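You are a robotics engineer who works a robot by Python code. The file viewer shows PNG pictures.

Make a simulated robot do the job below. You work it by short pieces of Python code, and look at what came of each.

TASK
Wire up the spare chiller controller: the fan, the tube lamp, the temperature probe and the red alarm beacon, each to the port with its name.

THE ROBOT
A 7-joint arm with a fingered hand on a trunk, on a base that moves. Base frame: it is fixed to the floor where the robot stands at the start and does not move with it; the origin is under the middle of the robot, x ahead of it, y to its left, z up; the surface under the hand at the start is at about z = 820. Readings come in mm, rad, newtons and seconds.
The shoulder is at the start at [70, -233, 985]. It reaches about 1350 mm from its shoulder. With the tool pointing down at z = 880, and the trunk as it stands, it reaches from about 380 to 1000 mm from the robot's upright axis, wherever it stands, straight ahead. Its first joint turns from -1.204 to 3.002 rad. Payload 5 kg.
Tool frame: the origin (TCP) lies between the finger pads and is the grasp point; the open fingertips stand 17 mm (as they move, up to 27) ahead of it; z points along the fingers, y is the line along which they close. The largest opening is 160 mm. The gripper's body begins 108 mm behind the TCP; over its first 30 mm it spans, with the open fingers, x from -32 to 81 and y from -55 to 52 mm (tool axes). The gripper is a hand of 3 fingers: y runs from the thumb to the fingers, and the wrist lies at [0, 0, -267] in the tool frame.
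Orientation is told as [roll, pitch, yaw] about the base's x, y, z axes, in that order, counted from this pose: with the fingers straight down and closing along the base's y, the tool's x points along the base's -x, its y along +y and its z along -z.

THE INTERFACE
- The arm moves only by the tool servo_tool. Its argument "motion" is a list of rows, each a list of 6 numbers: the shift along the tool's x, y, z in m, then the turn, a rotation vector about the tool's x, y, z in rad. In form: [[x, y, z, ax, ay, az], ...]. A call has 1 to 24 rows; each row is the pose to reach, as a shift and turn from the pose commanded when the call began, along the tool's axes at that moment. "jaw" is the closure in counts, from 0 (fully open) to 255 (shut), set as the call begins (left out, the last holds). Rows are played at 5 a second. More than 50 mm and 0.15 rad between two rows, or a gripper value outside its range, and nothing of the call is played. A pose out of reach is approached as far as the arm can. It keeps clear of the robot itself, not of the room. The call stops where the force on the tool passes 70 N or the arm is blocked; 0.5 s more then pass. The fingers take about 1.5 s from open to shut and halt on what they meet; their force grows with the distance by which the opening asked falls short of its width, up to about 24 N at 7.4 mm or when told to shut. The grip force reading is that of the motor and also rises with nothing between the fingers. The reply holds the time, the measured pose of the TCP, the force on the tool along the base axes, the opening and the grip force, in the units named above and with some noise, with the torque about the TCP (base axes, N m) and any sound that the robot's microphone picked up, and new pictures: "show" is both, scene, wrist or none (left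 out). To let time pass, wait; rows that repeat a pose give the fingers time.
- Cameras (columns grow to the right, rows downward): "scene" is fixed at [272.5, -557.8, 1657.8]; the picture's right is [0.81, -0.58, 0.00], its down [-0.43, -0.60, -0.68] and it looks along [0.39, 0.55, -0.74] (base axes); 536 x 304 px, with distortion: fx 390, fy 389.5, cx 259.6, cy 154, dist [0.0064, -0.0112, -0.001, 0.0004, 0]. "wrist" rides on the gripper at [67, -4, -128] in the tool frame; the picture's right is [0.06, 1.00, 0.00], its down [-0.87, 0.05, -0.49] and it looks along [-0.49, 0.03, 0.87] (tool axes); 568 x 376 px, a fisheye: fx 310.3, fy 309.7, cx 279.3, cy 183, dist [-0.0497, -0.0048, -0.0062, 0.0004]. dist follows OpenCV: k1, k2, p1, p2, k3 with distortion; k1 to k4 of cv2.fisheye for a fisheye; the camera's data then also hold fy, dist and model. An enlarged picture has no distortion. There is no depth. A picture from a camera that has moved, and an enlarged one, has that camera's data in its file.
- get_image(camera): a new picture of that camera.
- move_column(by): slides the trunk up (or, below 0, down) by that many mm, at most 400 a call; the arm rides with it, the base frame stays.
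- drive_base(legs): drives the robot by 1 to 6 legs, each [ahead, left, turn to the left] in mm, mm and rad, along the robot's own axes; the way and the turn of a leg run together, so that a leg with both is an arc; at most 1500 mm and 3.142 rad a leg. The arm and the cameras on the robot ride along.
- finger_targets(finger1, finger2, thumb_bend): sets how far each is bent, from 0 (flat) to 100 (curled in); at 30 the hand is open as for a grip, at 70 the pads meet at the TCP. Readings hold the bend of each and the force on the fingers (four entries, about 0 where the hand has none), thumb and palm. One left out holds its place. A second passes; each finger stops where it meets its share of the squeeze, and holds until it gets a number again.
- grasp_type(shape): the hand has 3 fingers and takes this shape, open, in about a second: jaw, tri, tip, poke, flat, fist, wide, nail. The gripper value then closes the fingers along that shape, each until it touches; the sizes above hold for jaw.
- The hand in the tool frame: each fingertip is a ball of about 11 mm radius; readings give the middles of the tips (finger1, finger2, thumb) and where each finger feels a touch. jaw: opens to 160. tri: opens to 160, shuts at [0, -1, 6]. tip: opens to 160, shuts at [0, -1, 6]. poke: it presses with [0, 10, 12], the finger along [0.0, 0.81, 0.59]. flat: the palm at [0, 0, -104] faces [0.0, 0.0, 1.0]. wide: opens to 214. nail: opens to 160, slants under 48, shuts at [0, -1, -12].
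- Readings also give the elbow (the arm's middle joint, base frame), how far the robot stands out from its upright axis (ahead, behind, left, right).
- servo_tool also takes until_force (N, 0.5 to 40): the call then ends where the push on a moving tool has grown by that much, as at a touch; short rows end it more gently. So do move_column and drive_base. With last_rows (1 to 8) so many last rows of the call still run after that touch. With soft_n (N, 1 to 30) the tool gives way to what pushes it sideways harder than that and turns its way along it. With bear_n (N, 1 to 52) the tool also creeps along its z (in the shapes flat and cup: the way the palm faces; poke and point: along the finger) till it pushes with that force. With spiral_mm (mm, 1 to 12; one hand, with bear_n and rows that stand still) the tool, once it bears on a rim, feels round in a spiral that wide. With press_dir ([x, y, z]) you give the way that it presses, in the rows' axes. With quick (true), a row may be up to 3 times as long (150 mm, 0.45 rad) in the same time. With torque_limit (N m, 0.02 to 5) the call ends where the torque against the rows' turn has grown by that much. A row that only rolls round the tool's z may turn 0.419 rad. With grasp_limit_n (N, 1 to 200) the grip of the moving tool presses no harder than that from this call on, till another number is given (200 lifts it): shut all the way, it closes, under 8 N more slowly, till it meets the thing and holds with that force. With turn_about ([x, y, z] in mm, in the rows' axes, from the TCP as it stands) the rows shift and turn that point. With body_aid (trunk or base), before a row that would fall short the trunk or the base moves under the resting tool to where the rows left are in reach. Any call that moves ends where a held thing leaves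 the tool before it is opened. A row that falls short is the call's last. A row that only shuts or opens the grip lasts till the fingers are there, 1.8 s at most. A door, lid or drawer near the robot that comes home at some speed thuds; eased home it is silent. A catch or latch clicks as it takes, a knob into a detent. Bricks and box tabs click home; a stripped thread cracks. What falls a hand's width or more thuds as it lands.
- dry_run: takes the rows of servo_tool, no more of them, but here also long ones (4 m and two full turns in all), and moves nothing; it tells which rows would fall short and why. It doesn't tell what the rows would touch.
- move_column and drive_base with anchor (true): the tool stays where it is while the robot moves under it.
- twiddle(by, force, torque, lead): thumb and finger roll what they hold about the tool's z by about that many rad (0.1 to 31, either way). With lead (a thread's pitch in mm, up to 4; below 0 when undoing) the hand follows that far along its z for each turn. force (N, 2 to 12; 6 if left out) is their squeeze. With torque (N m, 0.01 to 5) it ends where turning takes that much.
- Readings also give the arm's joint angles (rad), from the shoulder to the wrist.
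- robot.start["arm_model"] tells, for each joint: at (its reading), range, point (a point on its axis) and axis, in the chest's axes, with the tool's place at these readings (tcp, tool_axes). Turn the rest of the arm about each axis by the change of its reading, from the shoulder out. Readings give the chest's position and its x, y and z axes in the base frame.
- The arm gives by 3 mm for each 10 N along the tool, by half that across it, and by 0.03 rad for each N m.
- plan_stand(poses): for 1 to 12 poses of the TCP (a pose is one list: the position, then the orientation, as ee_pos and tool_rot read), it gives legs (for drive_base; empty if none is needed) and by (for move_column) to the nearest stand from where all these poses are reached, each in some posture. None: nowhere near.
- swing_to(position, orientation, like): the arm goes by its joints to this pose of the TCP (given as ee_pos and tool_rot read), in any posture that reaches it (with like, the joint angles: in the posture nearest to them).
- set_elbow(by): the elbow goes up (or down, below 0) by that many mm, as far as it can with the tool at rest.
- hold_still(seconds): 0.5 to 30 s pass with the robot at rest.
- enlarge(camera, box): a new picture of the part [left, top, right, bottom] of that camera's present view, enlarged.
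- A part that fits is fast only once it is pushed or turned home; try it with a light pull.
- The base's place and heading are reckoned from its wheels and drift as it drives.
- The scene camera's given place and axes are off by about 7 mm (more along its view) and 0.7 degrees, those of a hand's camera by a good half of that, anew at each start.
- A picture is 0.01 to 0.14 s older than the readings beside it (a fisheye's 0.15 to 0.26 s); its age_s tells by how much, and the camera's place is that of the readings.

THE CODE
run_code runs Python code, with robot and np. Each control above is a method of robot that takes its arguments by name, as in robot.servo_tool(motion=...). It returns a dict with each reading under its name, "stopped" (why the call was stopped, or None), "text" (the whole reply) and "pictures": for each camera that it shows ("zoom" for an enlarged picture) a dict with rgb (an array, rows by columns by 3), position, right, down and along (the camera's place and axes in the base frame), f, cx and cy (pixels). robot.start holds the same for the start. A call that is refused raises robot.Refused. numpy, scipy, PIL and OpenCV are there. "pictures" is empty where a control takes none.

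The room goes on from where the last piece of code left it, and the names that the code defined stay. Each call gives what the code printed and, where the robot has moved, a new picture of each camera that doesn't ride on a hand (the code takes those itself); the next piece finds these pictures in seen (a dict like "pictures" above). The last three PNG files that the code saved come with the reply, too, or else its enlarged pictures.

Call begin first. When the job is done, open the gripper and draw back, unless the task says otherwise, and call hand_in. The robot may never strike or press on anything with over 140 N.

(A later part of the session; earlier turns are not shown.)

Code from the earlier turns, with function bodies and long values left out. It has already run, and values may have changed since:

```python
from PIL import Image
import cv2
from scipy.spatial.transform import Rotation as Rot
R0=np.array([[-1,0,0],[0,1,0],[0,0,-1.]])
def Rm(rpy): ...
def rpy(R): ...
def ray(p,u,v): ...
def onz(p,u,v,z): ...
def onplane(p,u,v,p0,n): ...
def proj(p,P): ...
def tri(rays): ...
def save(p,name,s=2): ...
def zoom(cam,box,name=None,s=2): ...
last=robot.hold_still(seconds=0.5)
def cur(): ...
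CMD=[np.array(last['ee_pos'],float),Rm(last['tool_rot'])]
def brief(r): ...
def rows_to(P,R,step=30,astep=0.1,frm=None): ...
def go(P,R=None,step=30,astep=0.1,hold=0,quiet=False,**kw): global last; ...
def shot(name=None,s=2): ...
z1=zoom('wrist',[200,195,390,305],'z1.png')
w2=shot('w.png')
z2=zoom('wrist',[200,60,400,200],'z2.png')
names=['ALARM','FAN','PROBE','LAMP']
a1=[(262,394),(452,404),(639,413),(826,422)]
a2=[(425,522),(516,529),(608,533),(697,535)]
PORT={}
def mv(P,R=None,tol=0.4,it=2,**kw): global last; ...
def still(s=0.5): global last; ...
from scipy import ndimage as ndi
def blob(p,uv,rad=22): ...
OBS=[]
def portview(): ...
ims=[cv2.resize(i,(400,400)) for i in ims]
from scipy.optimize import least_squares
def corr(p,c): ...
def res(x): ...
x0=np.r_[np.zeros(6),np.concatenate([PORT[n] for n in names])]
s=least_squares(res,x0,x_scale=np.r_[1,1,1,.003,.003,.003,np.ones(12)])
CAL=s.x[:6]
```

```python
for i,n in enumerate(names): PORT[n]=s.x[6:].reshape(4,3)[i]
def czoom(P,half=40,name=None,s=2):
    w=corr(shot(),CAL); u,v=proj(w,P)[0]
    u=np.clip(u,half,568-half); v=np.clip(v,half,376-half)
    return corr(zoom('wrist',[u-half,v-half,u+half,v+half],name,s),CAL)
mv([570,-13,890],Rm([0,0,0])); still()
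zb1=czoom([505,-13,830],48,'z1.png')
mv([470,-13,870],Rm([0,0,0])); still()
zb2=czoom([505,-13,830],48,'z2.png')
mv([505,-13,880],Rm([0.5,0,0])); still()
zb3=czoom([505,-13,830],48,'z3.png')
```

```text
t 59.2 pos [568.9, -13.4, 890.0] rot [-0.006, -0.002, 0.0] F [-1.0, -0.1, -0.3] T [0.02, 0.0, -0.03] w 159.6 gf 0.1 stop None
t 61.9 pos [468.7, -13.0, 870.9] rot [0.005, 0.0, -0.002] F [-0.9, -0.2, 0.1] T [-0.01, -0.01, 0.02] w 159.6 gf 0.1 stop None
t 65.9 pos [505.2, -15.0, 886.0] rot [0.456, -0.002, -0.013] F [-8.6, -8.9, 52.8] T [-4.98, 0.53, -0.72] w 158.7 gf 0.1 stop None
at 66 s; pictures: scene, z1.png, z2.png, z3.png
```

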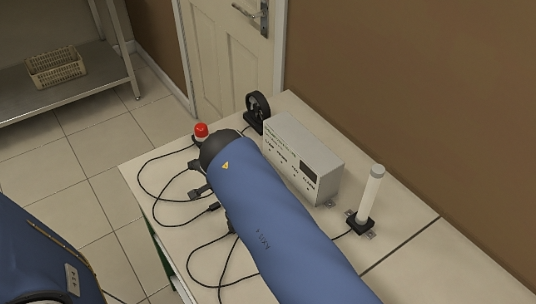

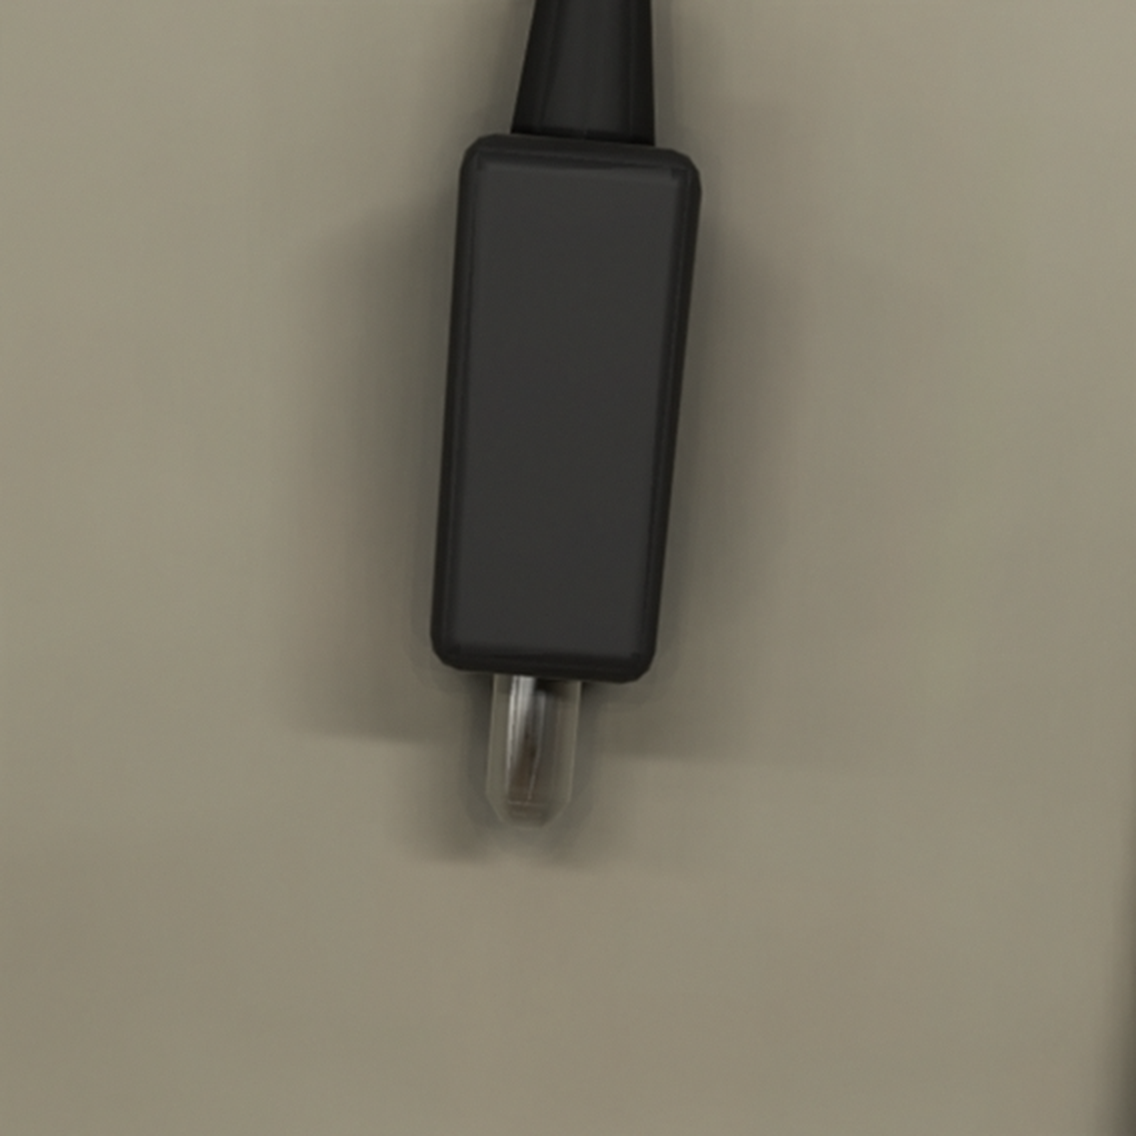

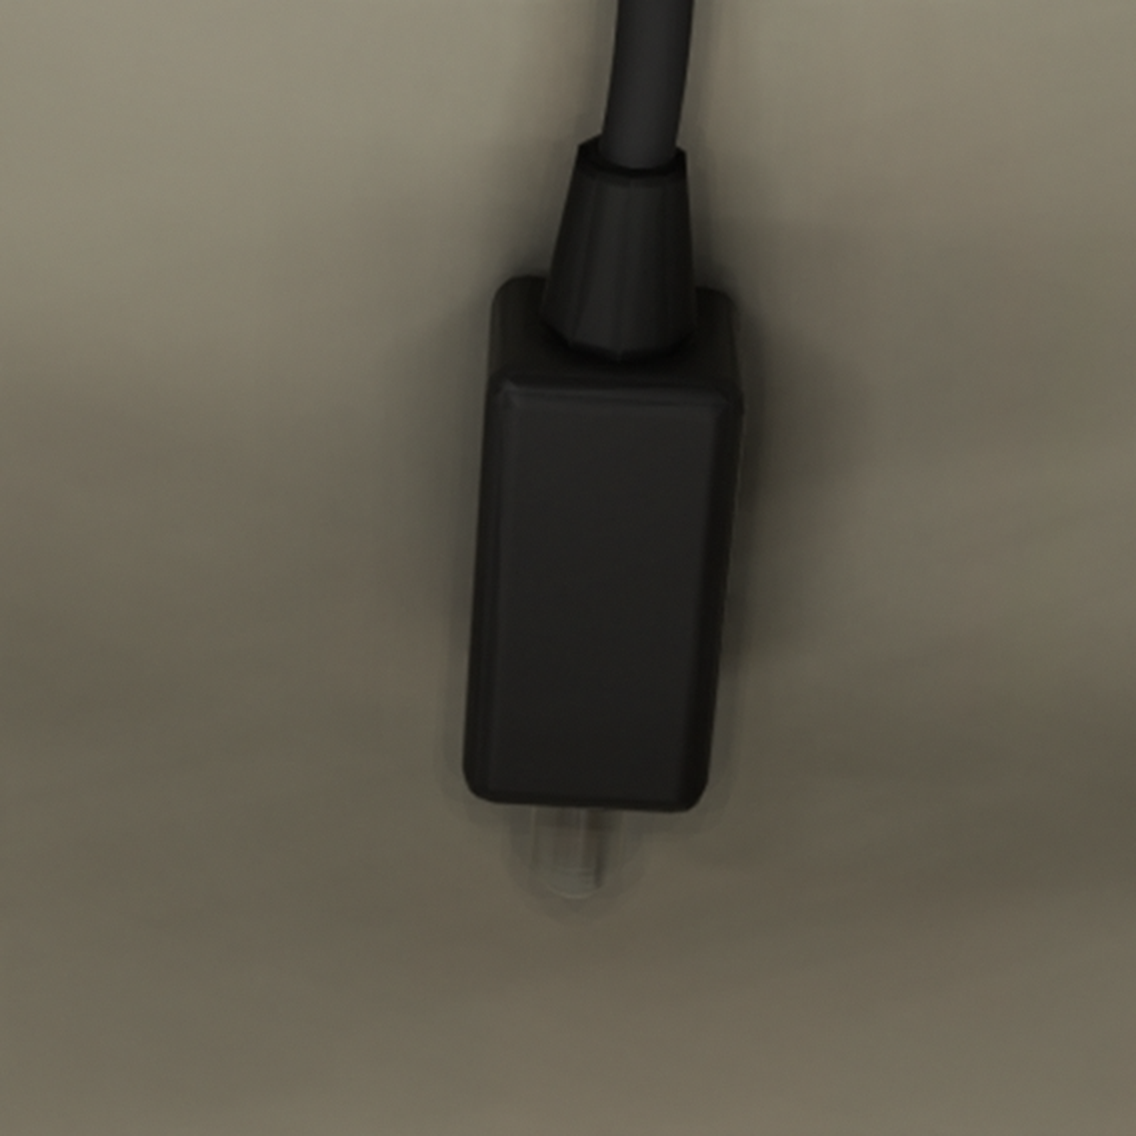

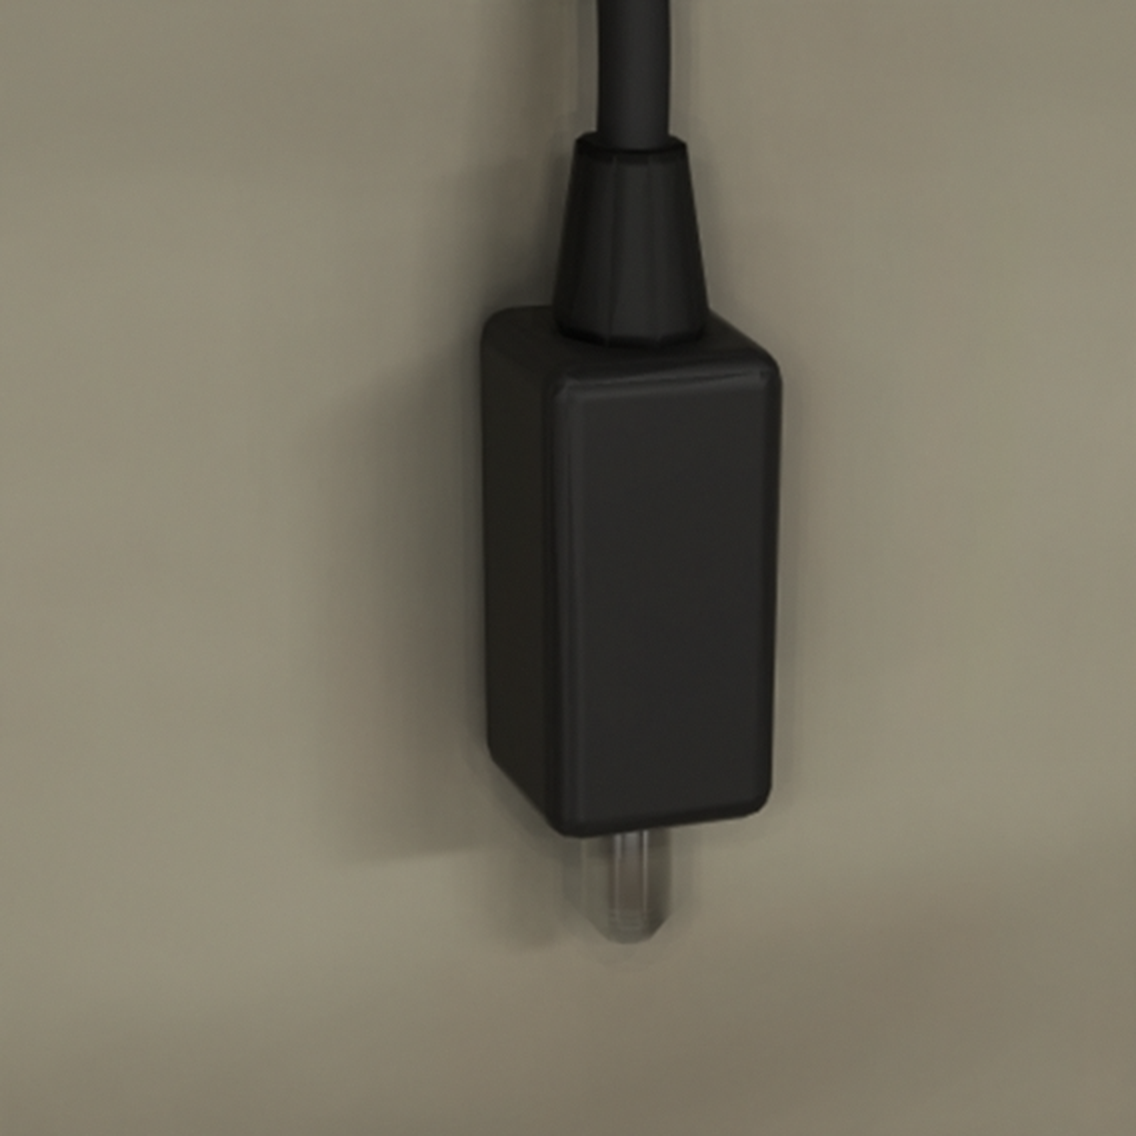

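```python
print(last['text'])
P,R=cur(); print('thumb',P+R@np.array(last['fingertips'][2]))
CMD[0],CMD[1]=cur()
go(P+[0,0,40],R,step=15)
mv([520,-60,980],Rm([0,0,0])); still()
w3=corr(shot('w.png'),CAL)
z3=corr(zoom('wrist',[200,40,400,200],'z2.png'),CAL)
```

```text
time_s: 66.4
ee_pos: [505.6, -15.3, 887.2]
tool_rot: [0.454, -0.002, -0.013]
wrist_force: [-9.4, -10.6, 52.4]
mean force: [-8.67, -9.51, 52.35]
torque: [-5.01, 0.53, -0.7]
grip_width: 159.1
gripper_force: 0.0
shape: jaw
bend: [30.0, 30.0, 30.0]
finger forces: [0.0, 0.0, 0.0, 0.0, 63.2, 0.0]
fingertips: [[14.7, 90.0, 5.5], [-14.8, 89.6, 6.2], [0.2, -93.8, 4.1]]
touch: [-, -, [-0.1, -99.1, 11.7]]
joint angles: [2.32, 0.75, -1.888, 2.388, -0.817, 0.435, 1.864]
elbow: [393.5, -589.5, 1273.9]
trunk travel left (down, up): [-375.0, 565.0]
robot x, y, heading: [-3.3, -2.0, -0.002]
stands out: [561.0, 280.0, 280.0, 685.0]
chest position: [-0.1, -4.8, 985.3]
chest axes: [[1.0, -0.0001, 0.0001], [0.0001, 1.0, 0.0041], [-0.0001, -0.0041, 1.0]]
thumb [504.417 -97.792 842.378]
t 67.6 pos [506.8, -12.7, 904.6] rot [0.598, -0.008, 0.022] F [-0.2, -0.7, -0.3] T [-0.01, 0.0, 0.0] w 158.5 gf 0.1 stop None
t 70.7 pos [518.3, -58.0, 979.9] rot [-0.003, -0.003, 0.004] F [0.4, 0.7, 0.6] T [0.0, 0.01, 0.0] w 159.4 gf 0.1 stop None
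at 71 s; pictures: scene, w.png, z2.png
```

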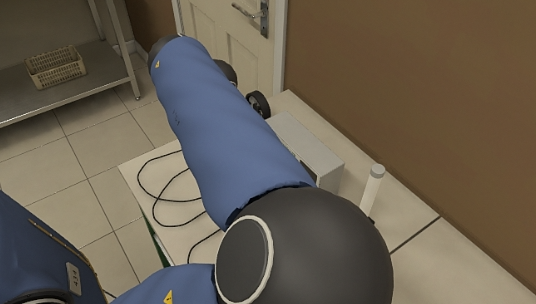

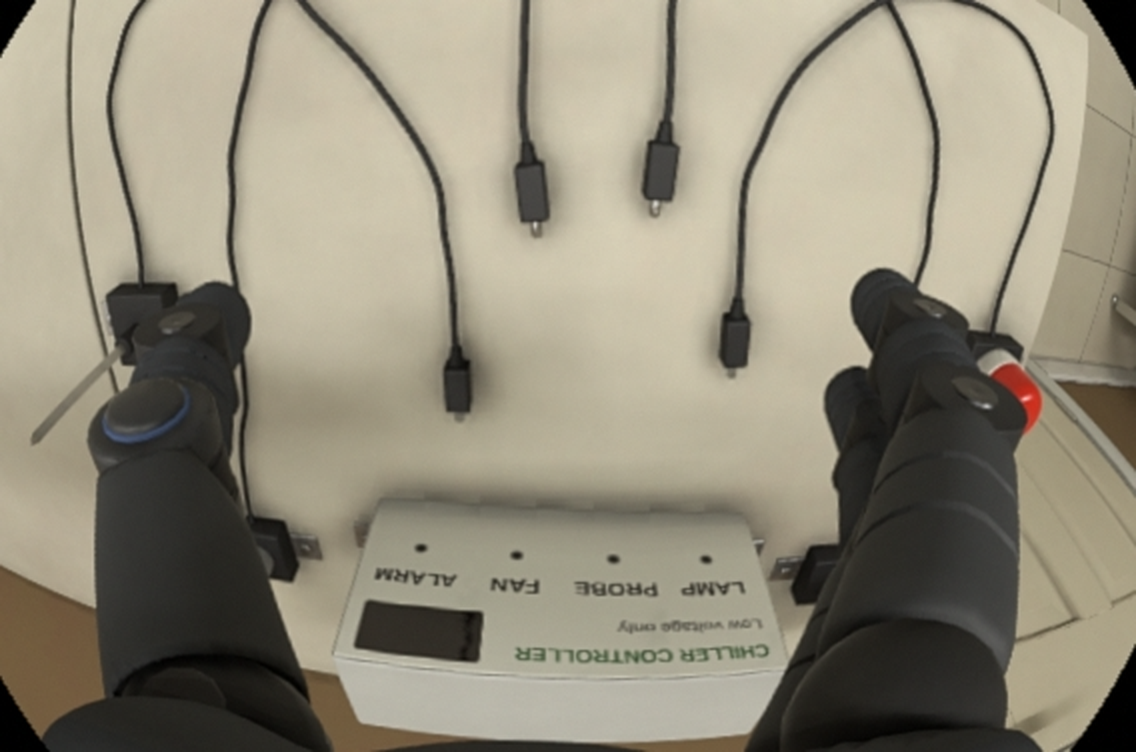

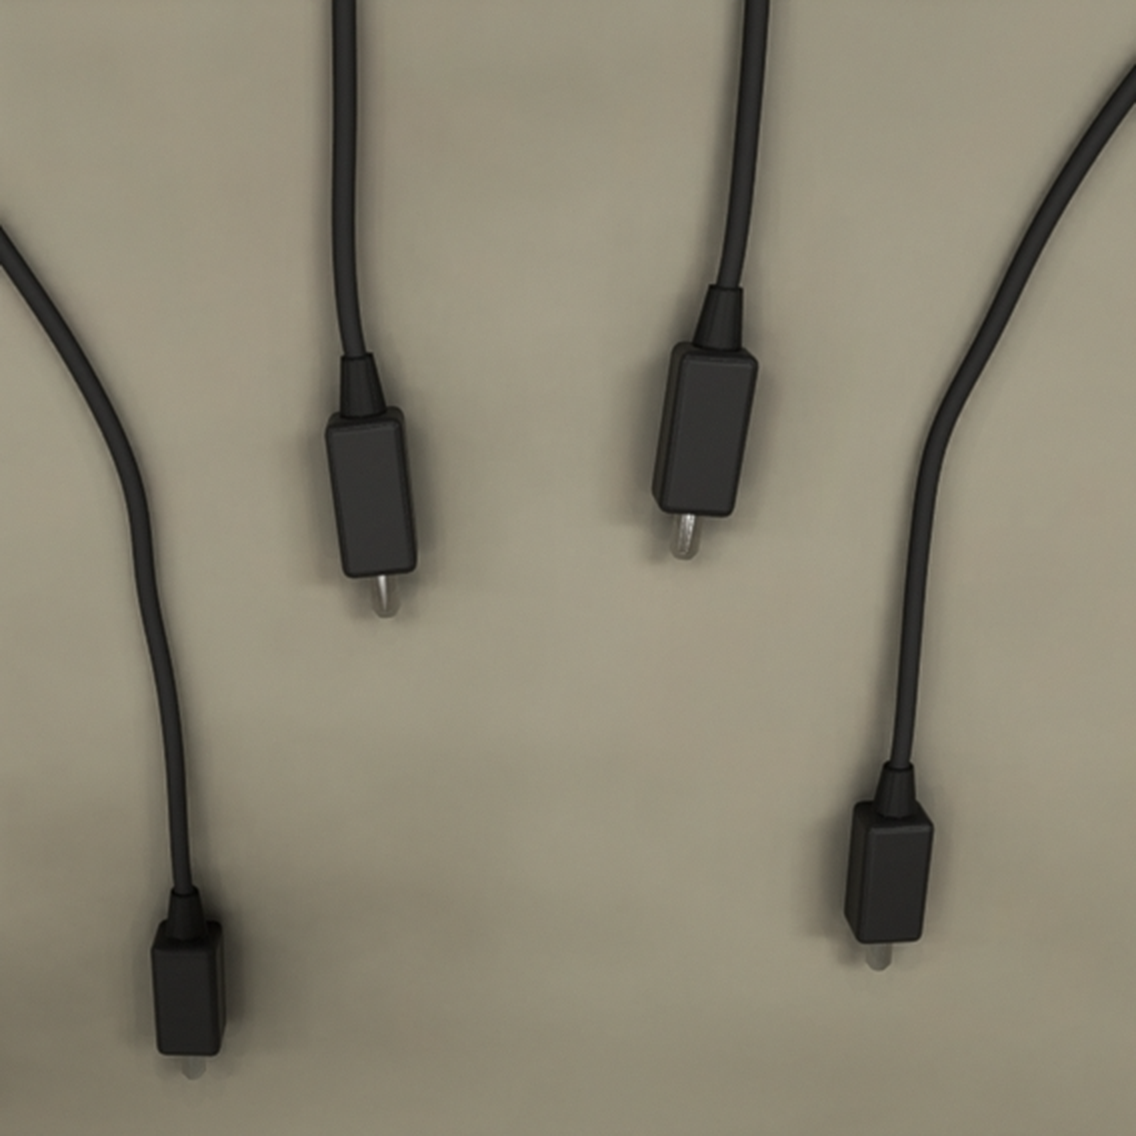

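```python
def lowest(P,R):
    return min((np.array(P)+R@np.array(t))[2]-11 for t in last['fingertips'])
def mv(P,R=None,tol=0.5,it=2,zmin=842,**kw):
    global last
    if R is None: R=CMD[1]
    P=np.array(P,float); quiet=kw.pop('quiet',False)
    assert lowest(P,R)>=zmin,('too low',lowest(P,R))
    assert np.linalg.norm(last['wrist_force'])<6,'in contact'
    CMD[0],CMD[1]=cur()
    go(P,R,quiet=True,hold=2,**kw)
    for i in range(it):
        if last['stopped'] or np.linalg.norm(last['wrist_force'])>3.5: break
        p_,R_=cur()
        if np.linalg.norm(p_-P)<tol and Rot.from_matrix(R_.T@R).magnitude()<0.005: break
        CMD[0],CMD[1]=p_,R_
        go(P,R,quiet=True,hold=2)
    if not quiet: brief(last)
    return last
def T(*a): 
    X,e=tri([ray(p,u/2,v/2) for p,(u,v) in a]); return X,e
print('front top',T((zb1,(543,677)),(zb2,(585,807))))
print('rear top crease',T((zb1,(580,168)),(zb2,(615,400))))
print('relief base',T((zb1,(583,138)),(zb2,(619,320))))
for z in (832,834,836):
    print(z,[onz(zb1,u/2,v/2,z) for u,v in [(461,170),(701,185),(431,630),(657,645),(581,140),(543,677)]])
print('pin',[onz(zb1,u/2,v/2,828) for u,v in [(490,720),(577,725),(528,826),(511,132),(655,143)]])
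print('relief',[onz(zb2,u/2,v/2,828) for u,v in [(578,152),(686,158),(541,315),(697,325),(617,5),(693,5)]])
```

```text
front top (array([516.658, -12.344, 836.04 ]), [0.81, 0.81])
rear top crease (array([490.219, -12.248, 836.491]), [0.87, 0.87])
relief base (array([488.409, -12.15 , 830.647]), [0.83, 0.83])
832 [array([490.505, -19.936, 832.   ]), array([490.363,  -5.964, 832.   ]), array([514.792, -20.268, 832.   ]), array([514.724,  -6.133, 832.   ]), array([488.609, -13.109, 832.   ]), array([517.007, -13.092, 832.   ])]
834 [array([490.613, -19.895, 834.   ]), array([490.473,  -6.07 , 834.   ]), array([514.646, -20.224, 834.   ]), array([514.578,  -6.237, 834.   ]), array([488.737, -13.139, 834.   ]), array([516.837, -13.123, 834.   ])]
836 [array([490.721, -19.854, 836.   ]), array([490.582,  -6.175, 836.   ]), array([514.499, -20.179, 836.   ]), array([514.432,  -6.341, 836.   ]), array([488.865, -13.17 , 836.   ]), array([516.667, -13.153, 836.   ])]
pin [array([520.099, -16.247, 828.   ]), array([520.028, -10.618, 828.   ]), array([526.327, -13.317, 828.   ]), array([488.217, -17.196, 828.   ]), array([488.228,  -8.68 , 828.   ])]
relief [array([479.819, -14.052, 828.   ]), array([479.802,  -8.247, 828.   ]), array([489.705, -15.56 , 828.   ]), array([489.773,  -6.959, 828.   ]), array([471.288, -12.459, 828.   ]), array([471.035,  -8.478, 828.   ])]
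at 71 s; pictures: none, as the robot has not moved
```

```python
def J(w): return int(round(255*(1-w/160)))
def jaw(w,n=4,**kw):
    global last
    last=robot.servo_tool(motion=[[0]*6]*n,jaw=J(w),**kw); 
    print('w',last['grip_width'],'gf',last['gripper_force'],'tips',last['fingertips'],'ff',last['finger forces'],'touch',last.get('touch'),'F',last['wrist_force']); return last
def Rz(a): return Rot.from_euler('z',a).as_matrix()
jaw(36,6)
shot('j.png')
PHI=0.19; TILT=-0.07
def grip_pose(front,yaw,back=24.0):
    R=Rz(yaw)@Rot.from_euler('y',TILT).as_matrix()@Rz(PHI)@R0
    P=np.array(front,float)+Rz(yaw)@np.array([-back,-1.4,0])
    return P,R
Pg,Rg=grip_pose([516.7,-12.8,829],0.0)
mv([Pg[0],Pg[1],865],Rg,zmin=840); still()
w=corr(shot('w.png'),CAL)
zz=czoom([500,-13,835],70,'z1.png')
```

```text
w 36.5 gf 0.0 tips [[15.0, 27.7, 6.9], [-14.9, 28.6, 6.0], [0.4, -30.3, 5.2]] ff [0.0, 0.0, 0.1, 0.0, 0.0, 0.0] touch None F [0.2, 0.3, -0.3]
t 77.6 pos [492.7, -14.3, 864.2] rot [-0.018, -0.064, 0.196] F [-0.4, -0.1, 0.5] T [0.0, 0.02, -0.03] w 36.5 gf 0.0 stop None
at 78 s; pictures: scene, j.png, w.png, z1.png
```

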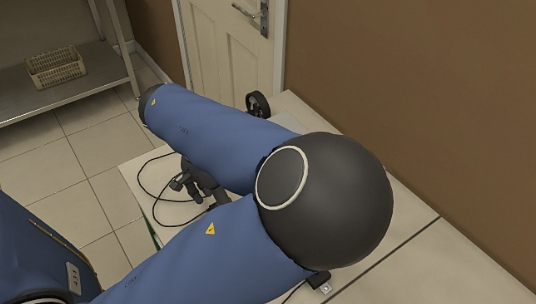

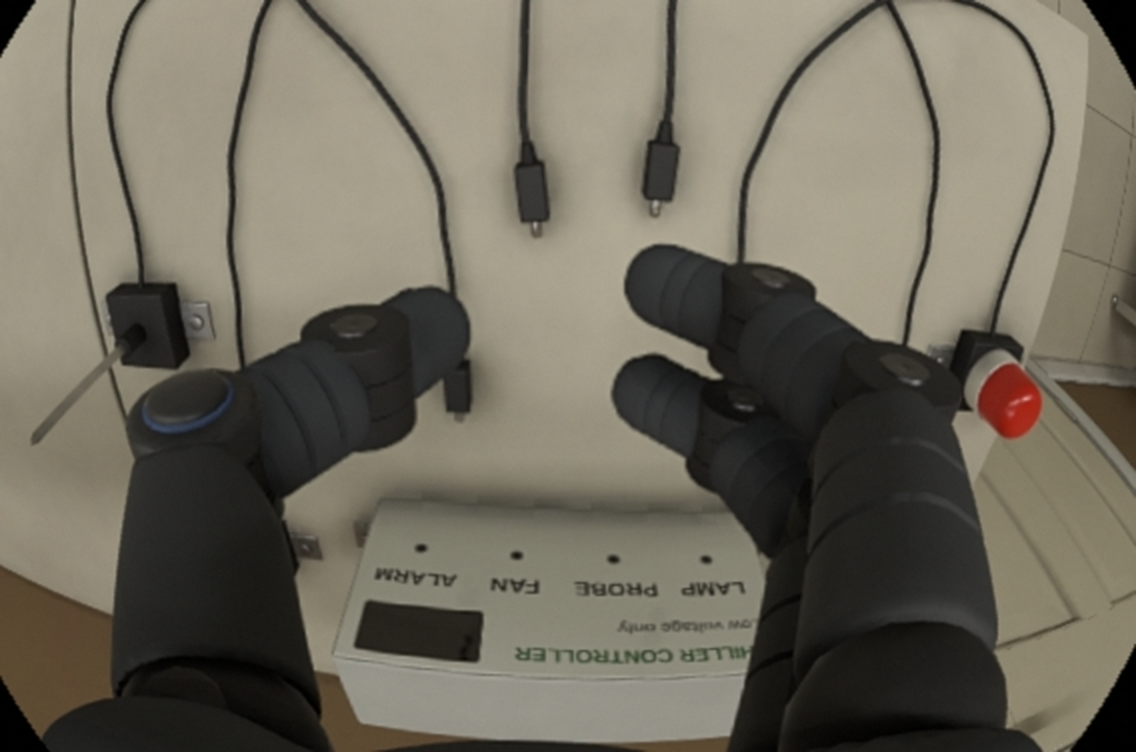

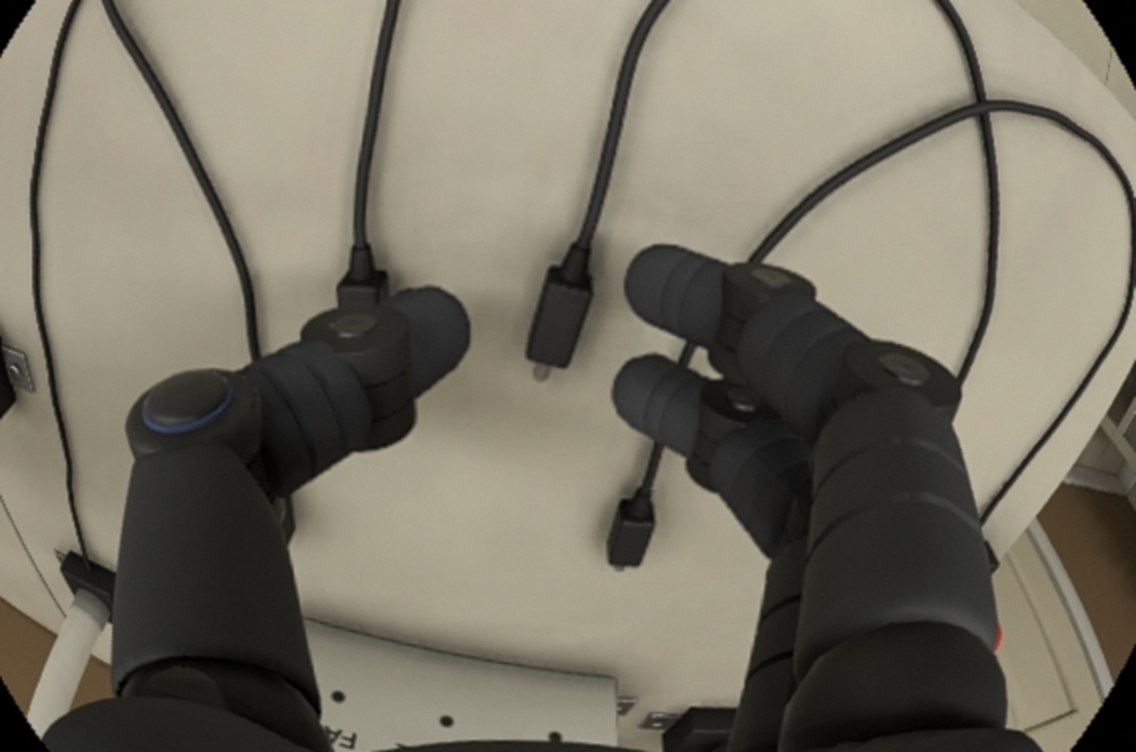

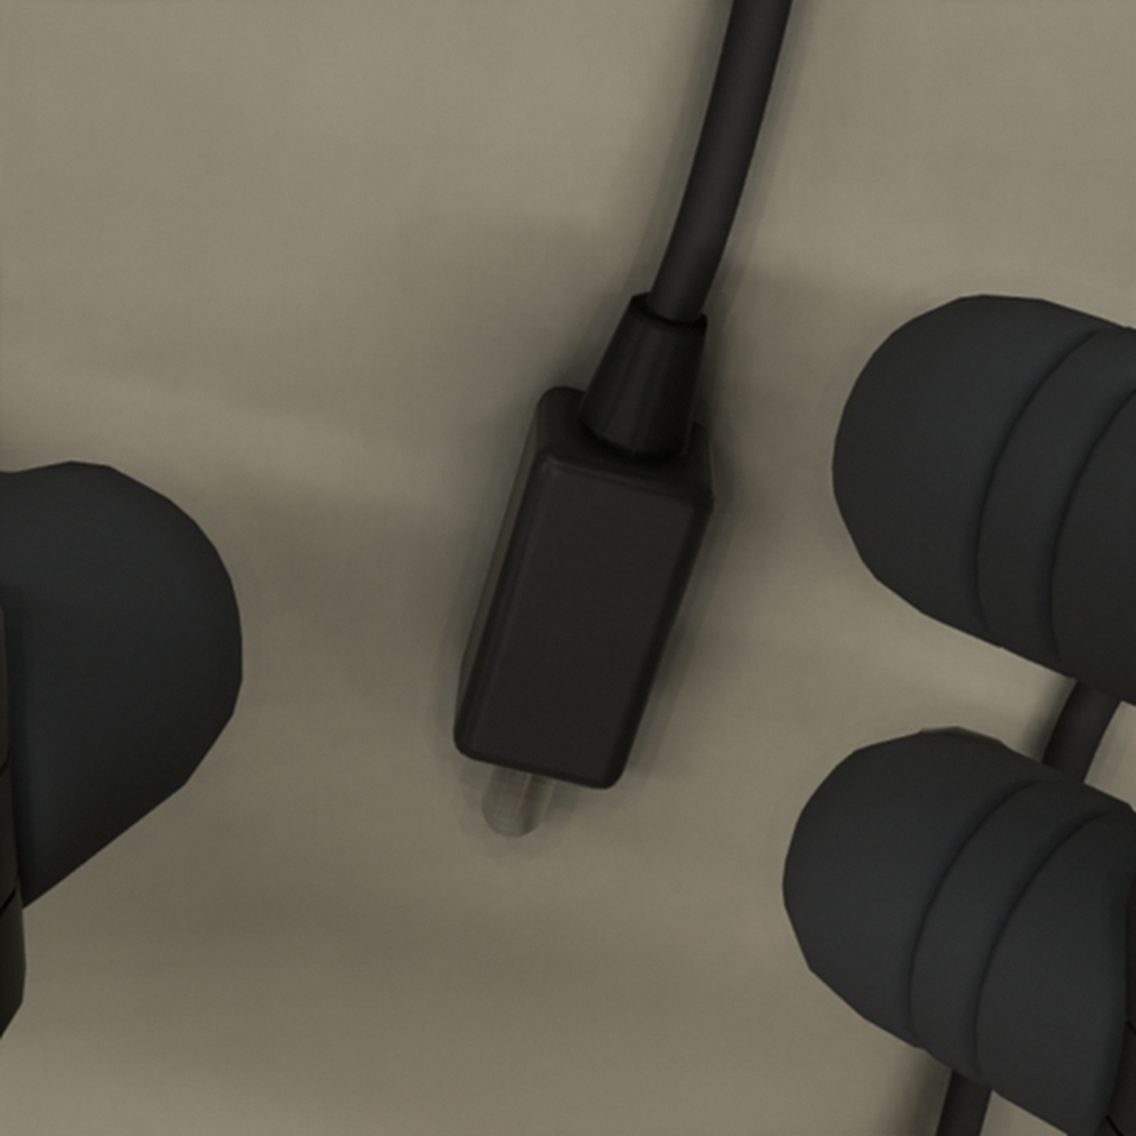

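```python
from scipy.spatial import ConvexHull
gs=np.random.RandomState(0)
ii=np.arange(300)+0.5; ph=np.arccos(1-2*ii/300); th=np.pi*(1+5**.5)*ii
SPH=np.stack([np.cos(th)*np.sin(ph),np.sin(th)*np.sin(ph),np.cos(ph)],1)
DIM=dict(L=28.,W=14.,H=14.,r=1.7,RL=10.,R1=4.3,R2=2.9)
def parts(D):
    r=D['r']
    c=np.array([[x,y,z] for x in(-r,-D['L']+r) for y in(-D['W']/2+r,D['W']/2-r) for z in(-D['H']/2+r,D['H']/2-r)])
    body=(c[:,None]+r*SPH[None]).reshape(-1,3)
    t=np.linspace(0,2*np.pi,48,endpoint=False)
    ring=lambda x,r:np.stack([np.full(48,x),r*np.cos(t),r*np.sin(t)],1)
    return [body,np.vstack([ring(-D['L'],D['R1']),ring(-D['L']-D['RL'],D['R2'])]),np.vstack([ring(0,2.75),ring(7.7,2.75),ring(9.5,1.6)])]
def pj(p,X):
    X=np.atleast_2d(X)-p['position']; w=X@p['along']
    return np.stack([p['f']*(X@p['right'])/w+p['cx'],p['f']*(X@p['down'])/w+p['cy']],1)
def pose6(x,R_=np.eye(3)): return np.array(x[:3]),Rot.from_euler('xyz',x[3:6]).as_matrix()@R_
def edges(p,x,D,win,thr=1.6):
    g=ndi.gaussian_filter(p['rgb'].astype(float).mean(2),0.7)
    P,R=pose6(x); pts=parts(D); out=[]
    uvs=[pj(p,q@R.T+P) for q in pts]; hs=[ConvexHull(u) for u in uvs]
    for k in (0,1):
        v=hs[k].vertices; acc=0
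        for a,b in zip(v,np.roll(v,-1)):
            A,B=uvs[k][a],uvs[k][b]; L=np.linalg.norm(B-A); n=np.array([B[1]-A[1],A[0]-B[0]])/L
            while acc<L:
                t=acc/L; acc+=4; u=A+(B-A)*t
                if any((hs[j].equations[:,:2]@u+hs[j].equations[:,2]).max()<3 for j in range(3) if j!=k): continue
                ss=np.arange(-win,win+.01,.25); q=u[None]+ss[:,None]*n
                if q.min()<4 or q.max()>563: continue
                pr=ndi.map_coordinates(g,[q[:,1],q[:,0]],order=1); d=np.gradient(pr); i=int(np.argmax(d))
                if i<2 or i>len(ss)-3: continue
                e=q[i]; io=ndi.map_coordinates(g,[[e[1]-3*n[1],e[1]+3*n[1]],[e[0]-3*n[0],e[0]+3*n[0]]],order=1)
                if io[1]<thr*io[0] or io[1]<52: continue
                out.append((k,a,b,t,n,e))
            acc-=L
    return out
def eres(p,x,D,E):
    P,R=pose6(x); pts=parts(D); uv=[pj(p,q@R.T+P) for q in pts[:2]]
    return np.array([(uv[k][a]*(1-t)+uv[k][b]*t-e)@n for k,a,b,t,n,e in E])
def fit(ps,x0,sig,D=DIM,wins=(25,12,6,4,3),thr=1.5):
    x=np.array(x0,float); x0=x.copy(); sig=np.array(sig,float)
    for win in wins:
        Es=[edges(p,x,D,win,thr) for p in ps]
        f=lambda x:np.concatenate([eres(p,x,D,E)/2 for p,E in zip(ps,Es)]+[(x-x0)/sig])
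        s=least_squares(f,x,loss='soft_l1',f_scale=max(.5,win/8),x_scale=[1,1,1,.03,.03,.03]); x=s.x
    sd=np.sqrt(np.diag(np.linalg.inv(s.jac.T@s.jac)))
    print('fit',x,'sd',sd,'n',[len(E) for E in Es],'rms px',round(float(np.sqrt(np.mean(s.fun[:-6]**2))*2),2))
    return x,Es
def draw(p,x,name,E=None,tips=True,pts=None,D=DIM,gain=1.6):
    im=cv2.resize(np.clip(p['rgb']*gain,0,255).astype(np.uint8),None,fx=2,fy=2,interpolation=cv2.INTER_CUBIC)
    I=lambda u:np.round((np.array(u)+.25)*2).astype(np.int32)
    if x is not None:
        P,R=pose6(x)
        for q in parts(D):
            u=pj(p,q@R.T+P); cv2.polylines(im,[I(u[ConvexHull(u).vertices])],True,(0,255,0),1)
    if E:
        for e in E: cv2.circle(im,tuple(map(int,I(e[5]))),1,(255,0,0),-1)
    if tips:
        P,R=cur()
        for t in last['fingertips']:
            u=pj(p,P+R@np.array(t)+11*SPH); cv2.polylines(im,[I(u[ConvexHull(u).vertices])],True,(255,255,0),1)
    if pts is not None:
        for u in pj(p,pts): cv2.circle(im,tuple(map(int,I(u))),2,(255,0,255),-1)
    Image.fromarray(im).save(name)
for i,p in enumerate([zb1,zb2,zb3,zz]):
    x,Es=fit([p],[516.7,-12.8,829,0,0,0],[5,5,5,.2,.2,.2])
    if i in(1,3): draw(p,x,'f%d.png'%i,Es[0],tips=(i==3))
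```

```text
fit [516.636 -13.38  827.573  -0.005   0.033  -0.012] sd [0.165 0.102 0.685 0.013 0.035 0.003] n [183] rms px 0.39
fit [517.705 -11.71  828.881  -0.004  -0.025  -0.013] sd [0.472 0.089 0.537 0.012 0.023 0.003] n [128] rms px 0.46
fit [517.669 -11.124 828.284   0.012  -0.007  -0.017] sd [0.26  0.18  0.5   0.01  0.021 0.008] n [186] rms px 0.77
fit [517.784 -11.729 828.418  -0.015  -0.052  -0.017] sd [0.707 0.119 0.858 0.017 0.052 0.007] n [68] rms px 0.33
at 78 s; pictures: f1.png, f3.png
```

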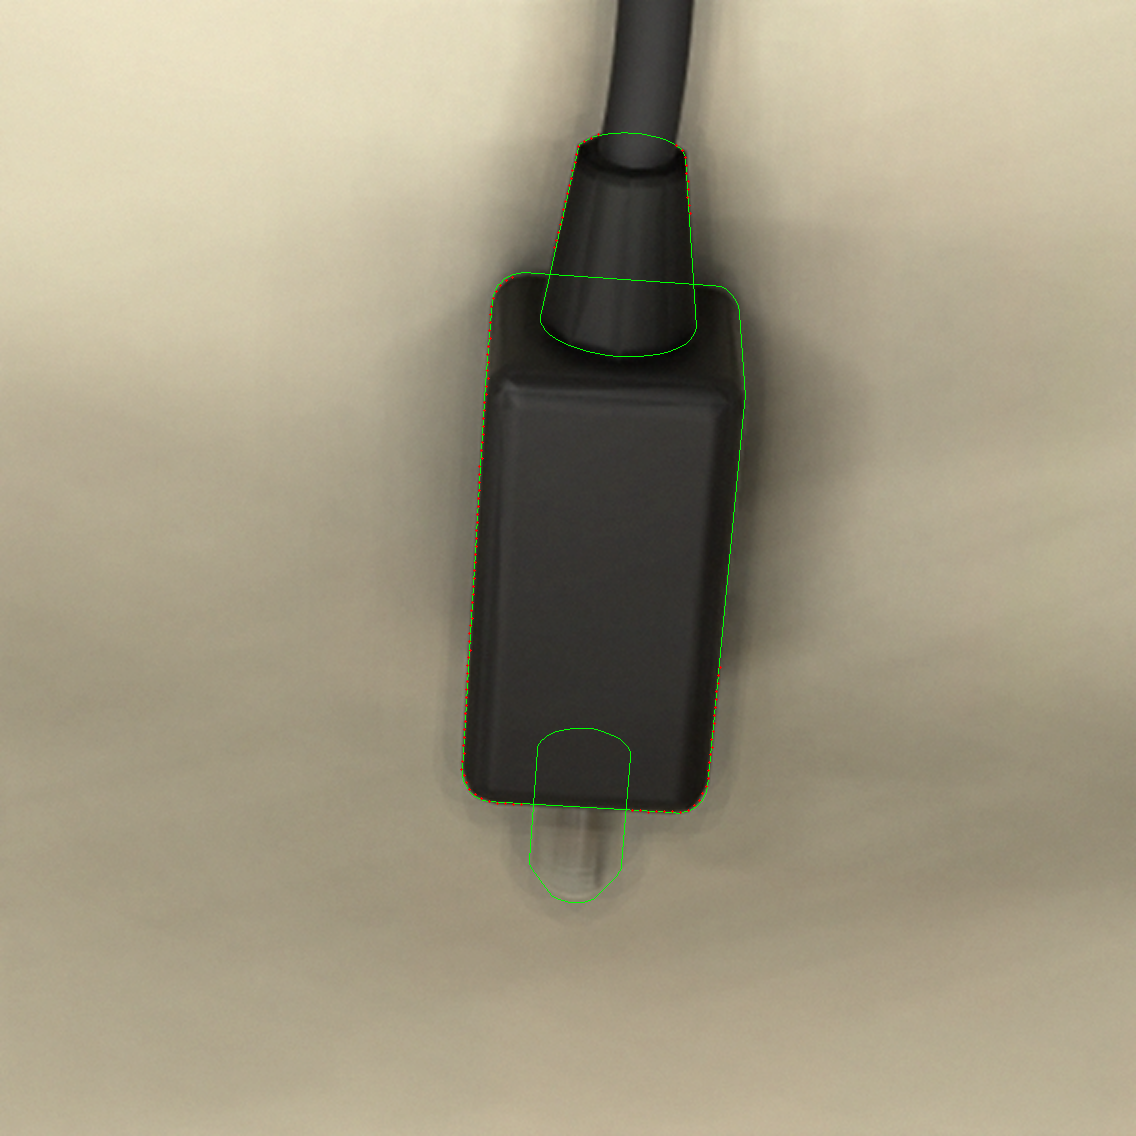

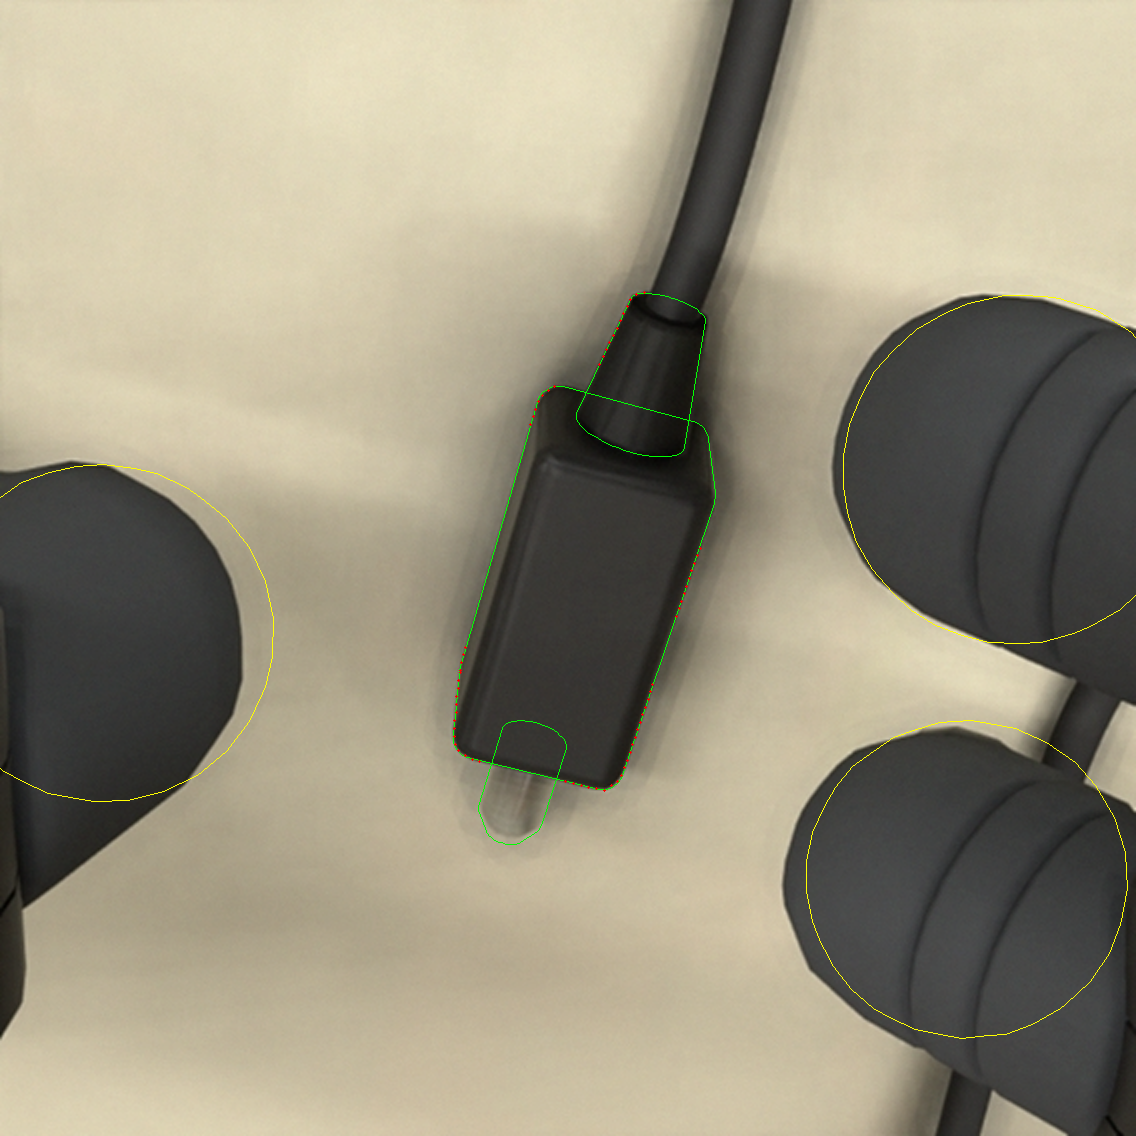

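```python
def step(d,n=1,hold=0,rot=None,**kw):
    """relative move in base axes from the commanded pose"""
    global last
    R=cur()[1]; dt=R.T@np.array(d,float)/1000; a=np.zeros(3) if rot is None else R.T@np.array(rot,float)
    rows=[[float(v) for v in np.r_[dt*i/n,a*i/n]] for i in range(1,n+1)]; rows+=[rows[-1]]*hold
    last=robot.servo_tool(motion=rows,**kw); brief(last)
    for l in last['text'].split('\n'):
        if any(k in l.lower() for k in('sound','click','heard','touch','thud','felt','sank','snap')): print('   >',l)
    return last
Pg,Rg=grip_pose([517.5,-11.0,829],-0.015)
mv([Pg[0],Pg[1],848],Rg,zmin=828)
step([0,0,-14],n=14,until_force=2.5)
print(last['text'])
```

```text
t 80.1 pos [492.9, -12.4, 847.3] rot [-0.007, -0.066, 0.177] F [0.2, -0.9, -0.7] T [0.01, 0.03, 0.02] w 36.5 gf 0.0 stop None
t 82.5 pos [494.4, -10.9, 838.9] rot [-0.007, -0.066, 0.177] F [0.7, -0.5, 0.4] T [0.05, 0.04, -0.02] w 36.9 gf 0.1 stop stopped in row 9: the force on the tool changed by as much as was asked; the commanded pose now lies on the row's line, as far along as the tool got
   > touch: [[20.8, 26.8, 18.6], -, -]
time_s: 82.5
ee_pos: [494.4, -10.9, 838.9]
tool_rot: [-0.007, -0.066, 0.177]
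wrist_force: [0.7, -0.5, 0.4]
torque: [0.05, 0.04, -0.02]
grip_width: 36.9
gripper_force: 0.1
shape: jaw
bend: [61.0, 61.0, 61.0]
finger forces: [0.7, 0.1, 0.1, 0.0, 0.0, 0.0]
fingertips: [[15.7, 29.1, 6.1], [-14.9, 28.6, 6.0], [0.4, -30.3, 5.2]]
touch: [[20.8, 26.8, 18.6], -, -]
joint angles: [2.398, 0.387, -1.923, 2.363, -1.031, 0.456, 1.801]
elbow: [440.6, -411.8, 1367.8]
joints allow a turn about the tool's z of: [1.222, -4.712]
trunk travel left (down, up): [-376.0, 564.0]
robot x, y, heading: [-3.3, -2.0, -0.002]
stands out: [542.0, 280.0, 280.0, 508.0]
chest position: [3.1, -3.6, 984.9]
chest axes: [[1.0, 0.0, -0.0035], [0.0, 1.0, 0.0026], [0.0035, -0.0026, 1.0]]
stopped in row 9: the force on the tool changed by as much as was asked; the commanded pose now lies on the row's line, as far along as the tool got
at 82 s; pictures: scene
```

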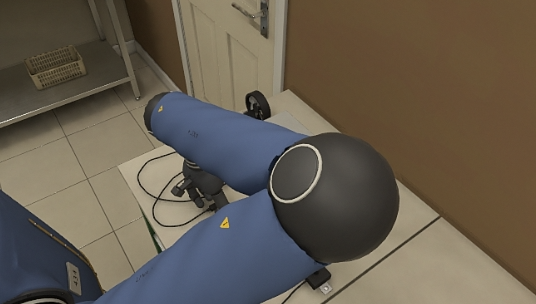

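```python
def tzoom(name=None):
    return corr(zoom('wrist',[205,95,345,235],name),CAL)
def inhand(x):
    P,R=cur(); p,Rp=pose6(x)
    print('front in tool',R.T@(p-P),'axis in tool',R.T@Rp[:,0],'up',R.T@Rp[:,2])
    print('tips in plug frame',[np.round(Rp.T@(P+R@np.array(t)-p),1).tolist() for t in last['fingertips']])
    return R.T@(p-P),R.T@Rp
step([-0.7,0,0.5],hold=2); still()
z=tzoom(); x,Es=fit([z],[517.5,-11.7,828.3,0,0,-0.015],[3,3,1,.01,.01,.1]); inhand(x); draw(z,x,'f1.png',Es[0])
```

```text
t 83.1 pos [492.5, -11.2, 841.1] rot [-0.007, -0.066, 0.177] F [0.8, 0.6, 0.8] T [-0.01, -0.02, -0.02] w 36.5 gf 0.0 stop None
fit [517.227 -11.107 829.745  -0.002  -0.004  -0.011] sd [0.5   0.104 0.631 0.009 0.014 0.004] n [66] rms px 0.61
front in tool [-23.457  -4.154  12.96 ] axis in tool [-0.981 -0.186  0.062] up [-0.062 -0.004 -0.998]
tips in plug frame [[-44.4, 25.9, 4.2], [-14.9, 30.5, 6.3], [-19.0, -30.2, 6.4]]
at 84 s; pictures: scene, f1.png
```

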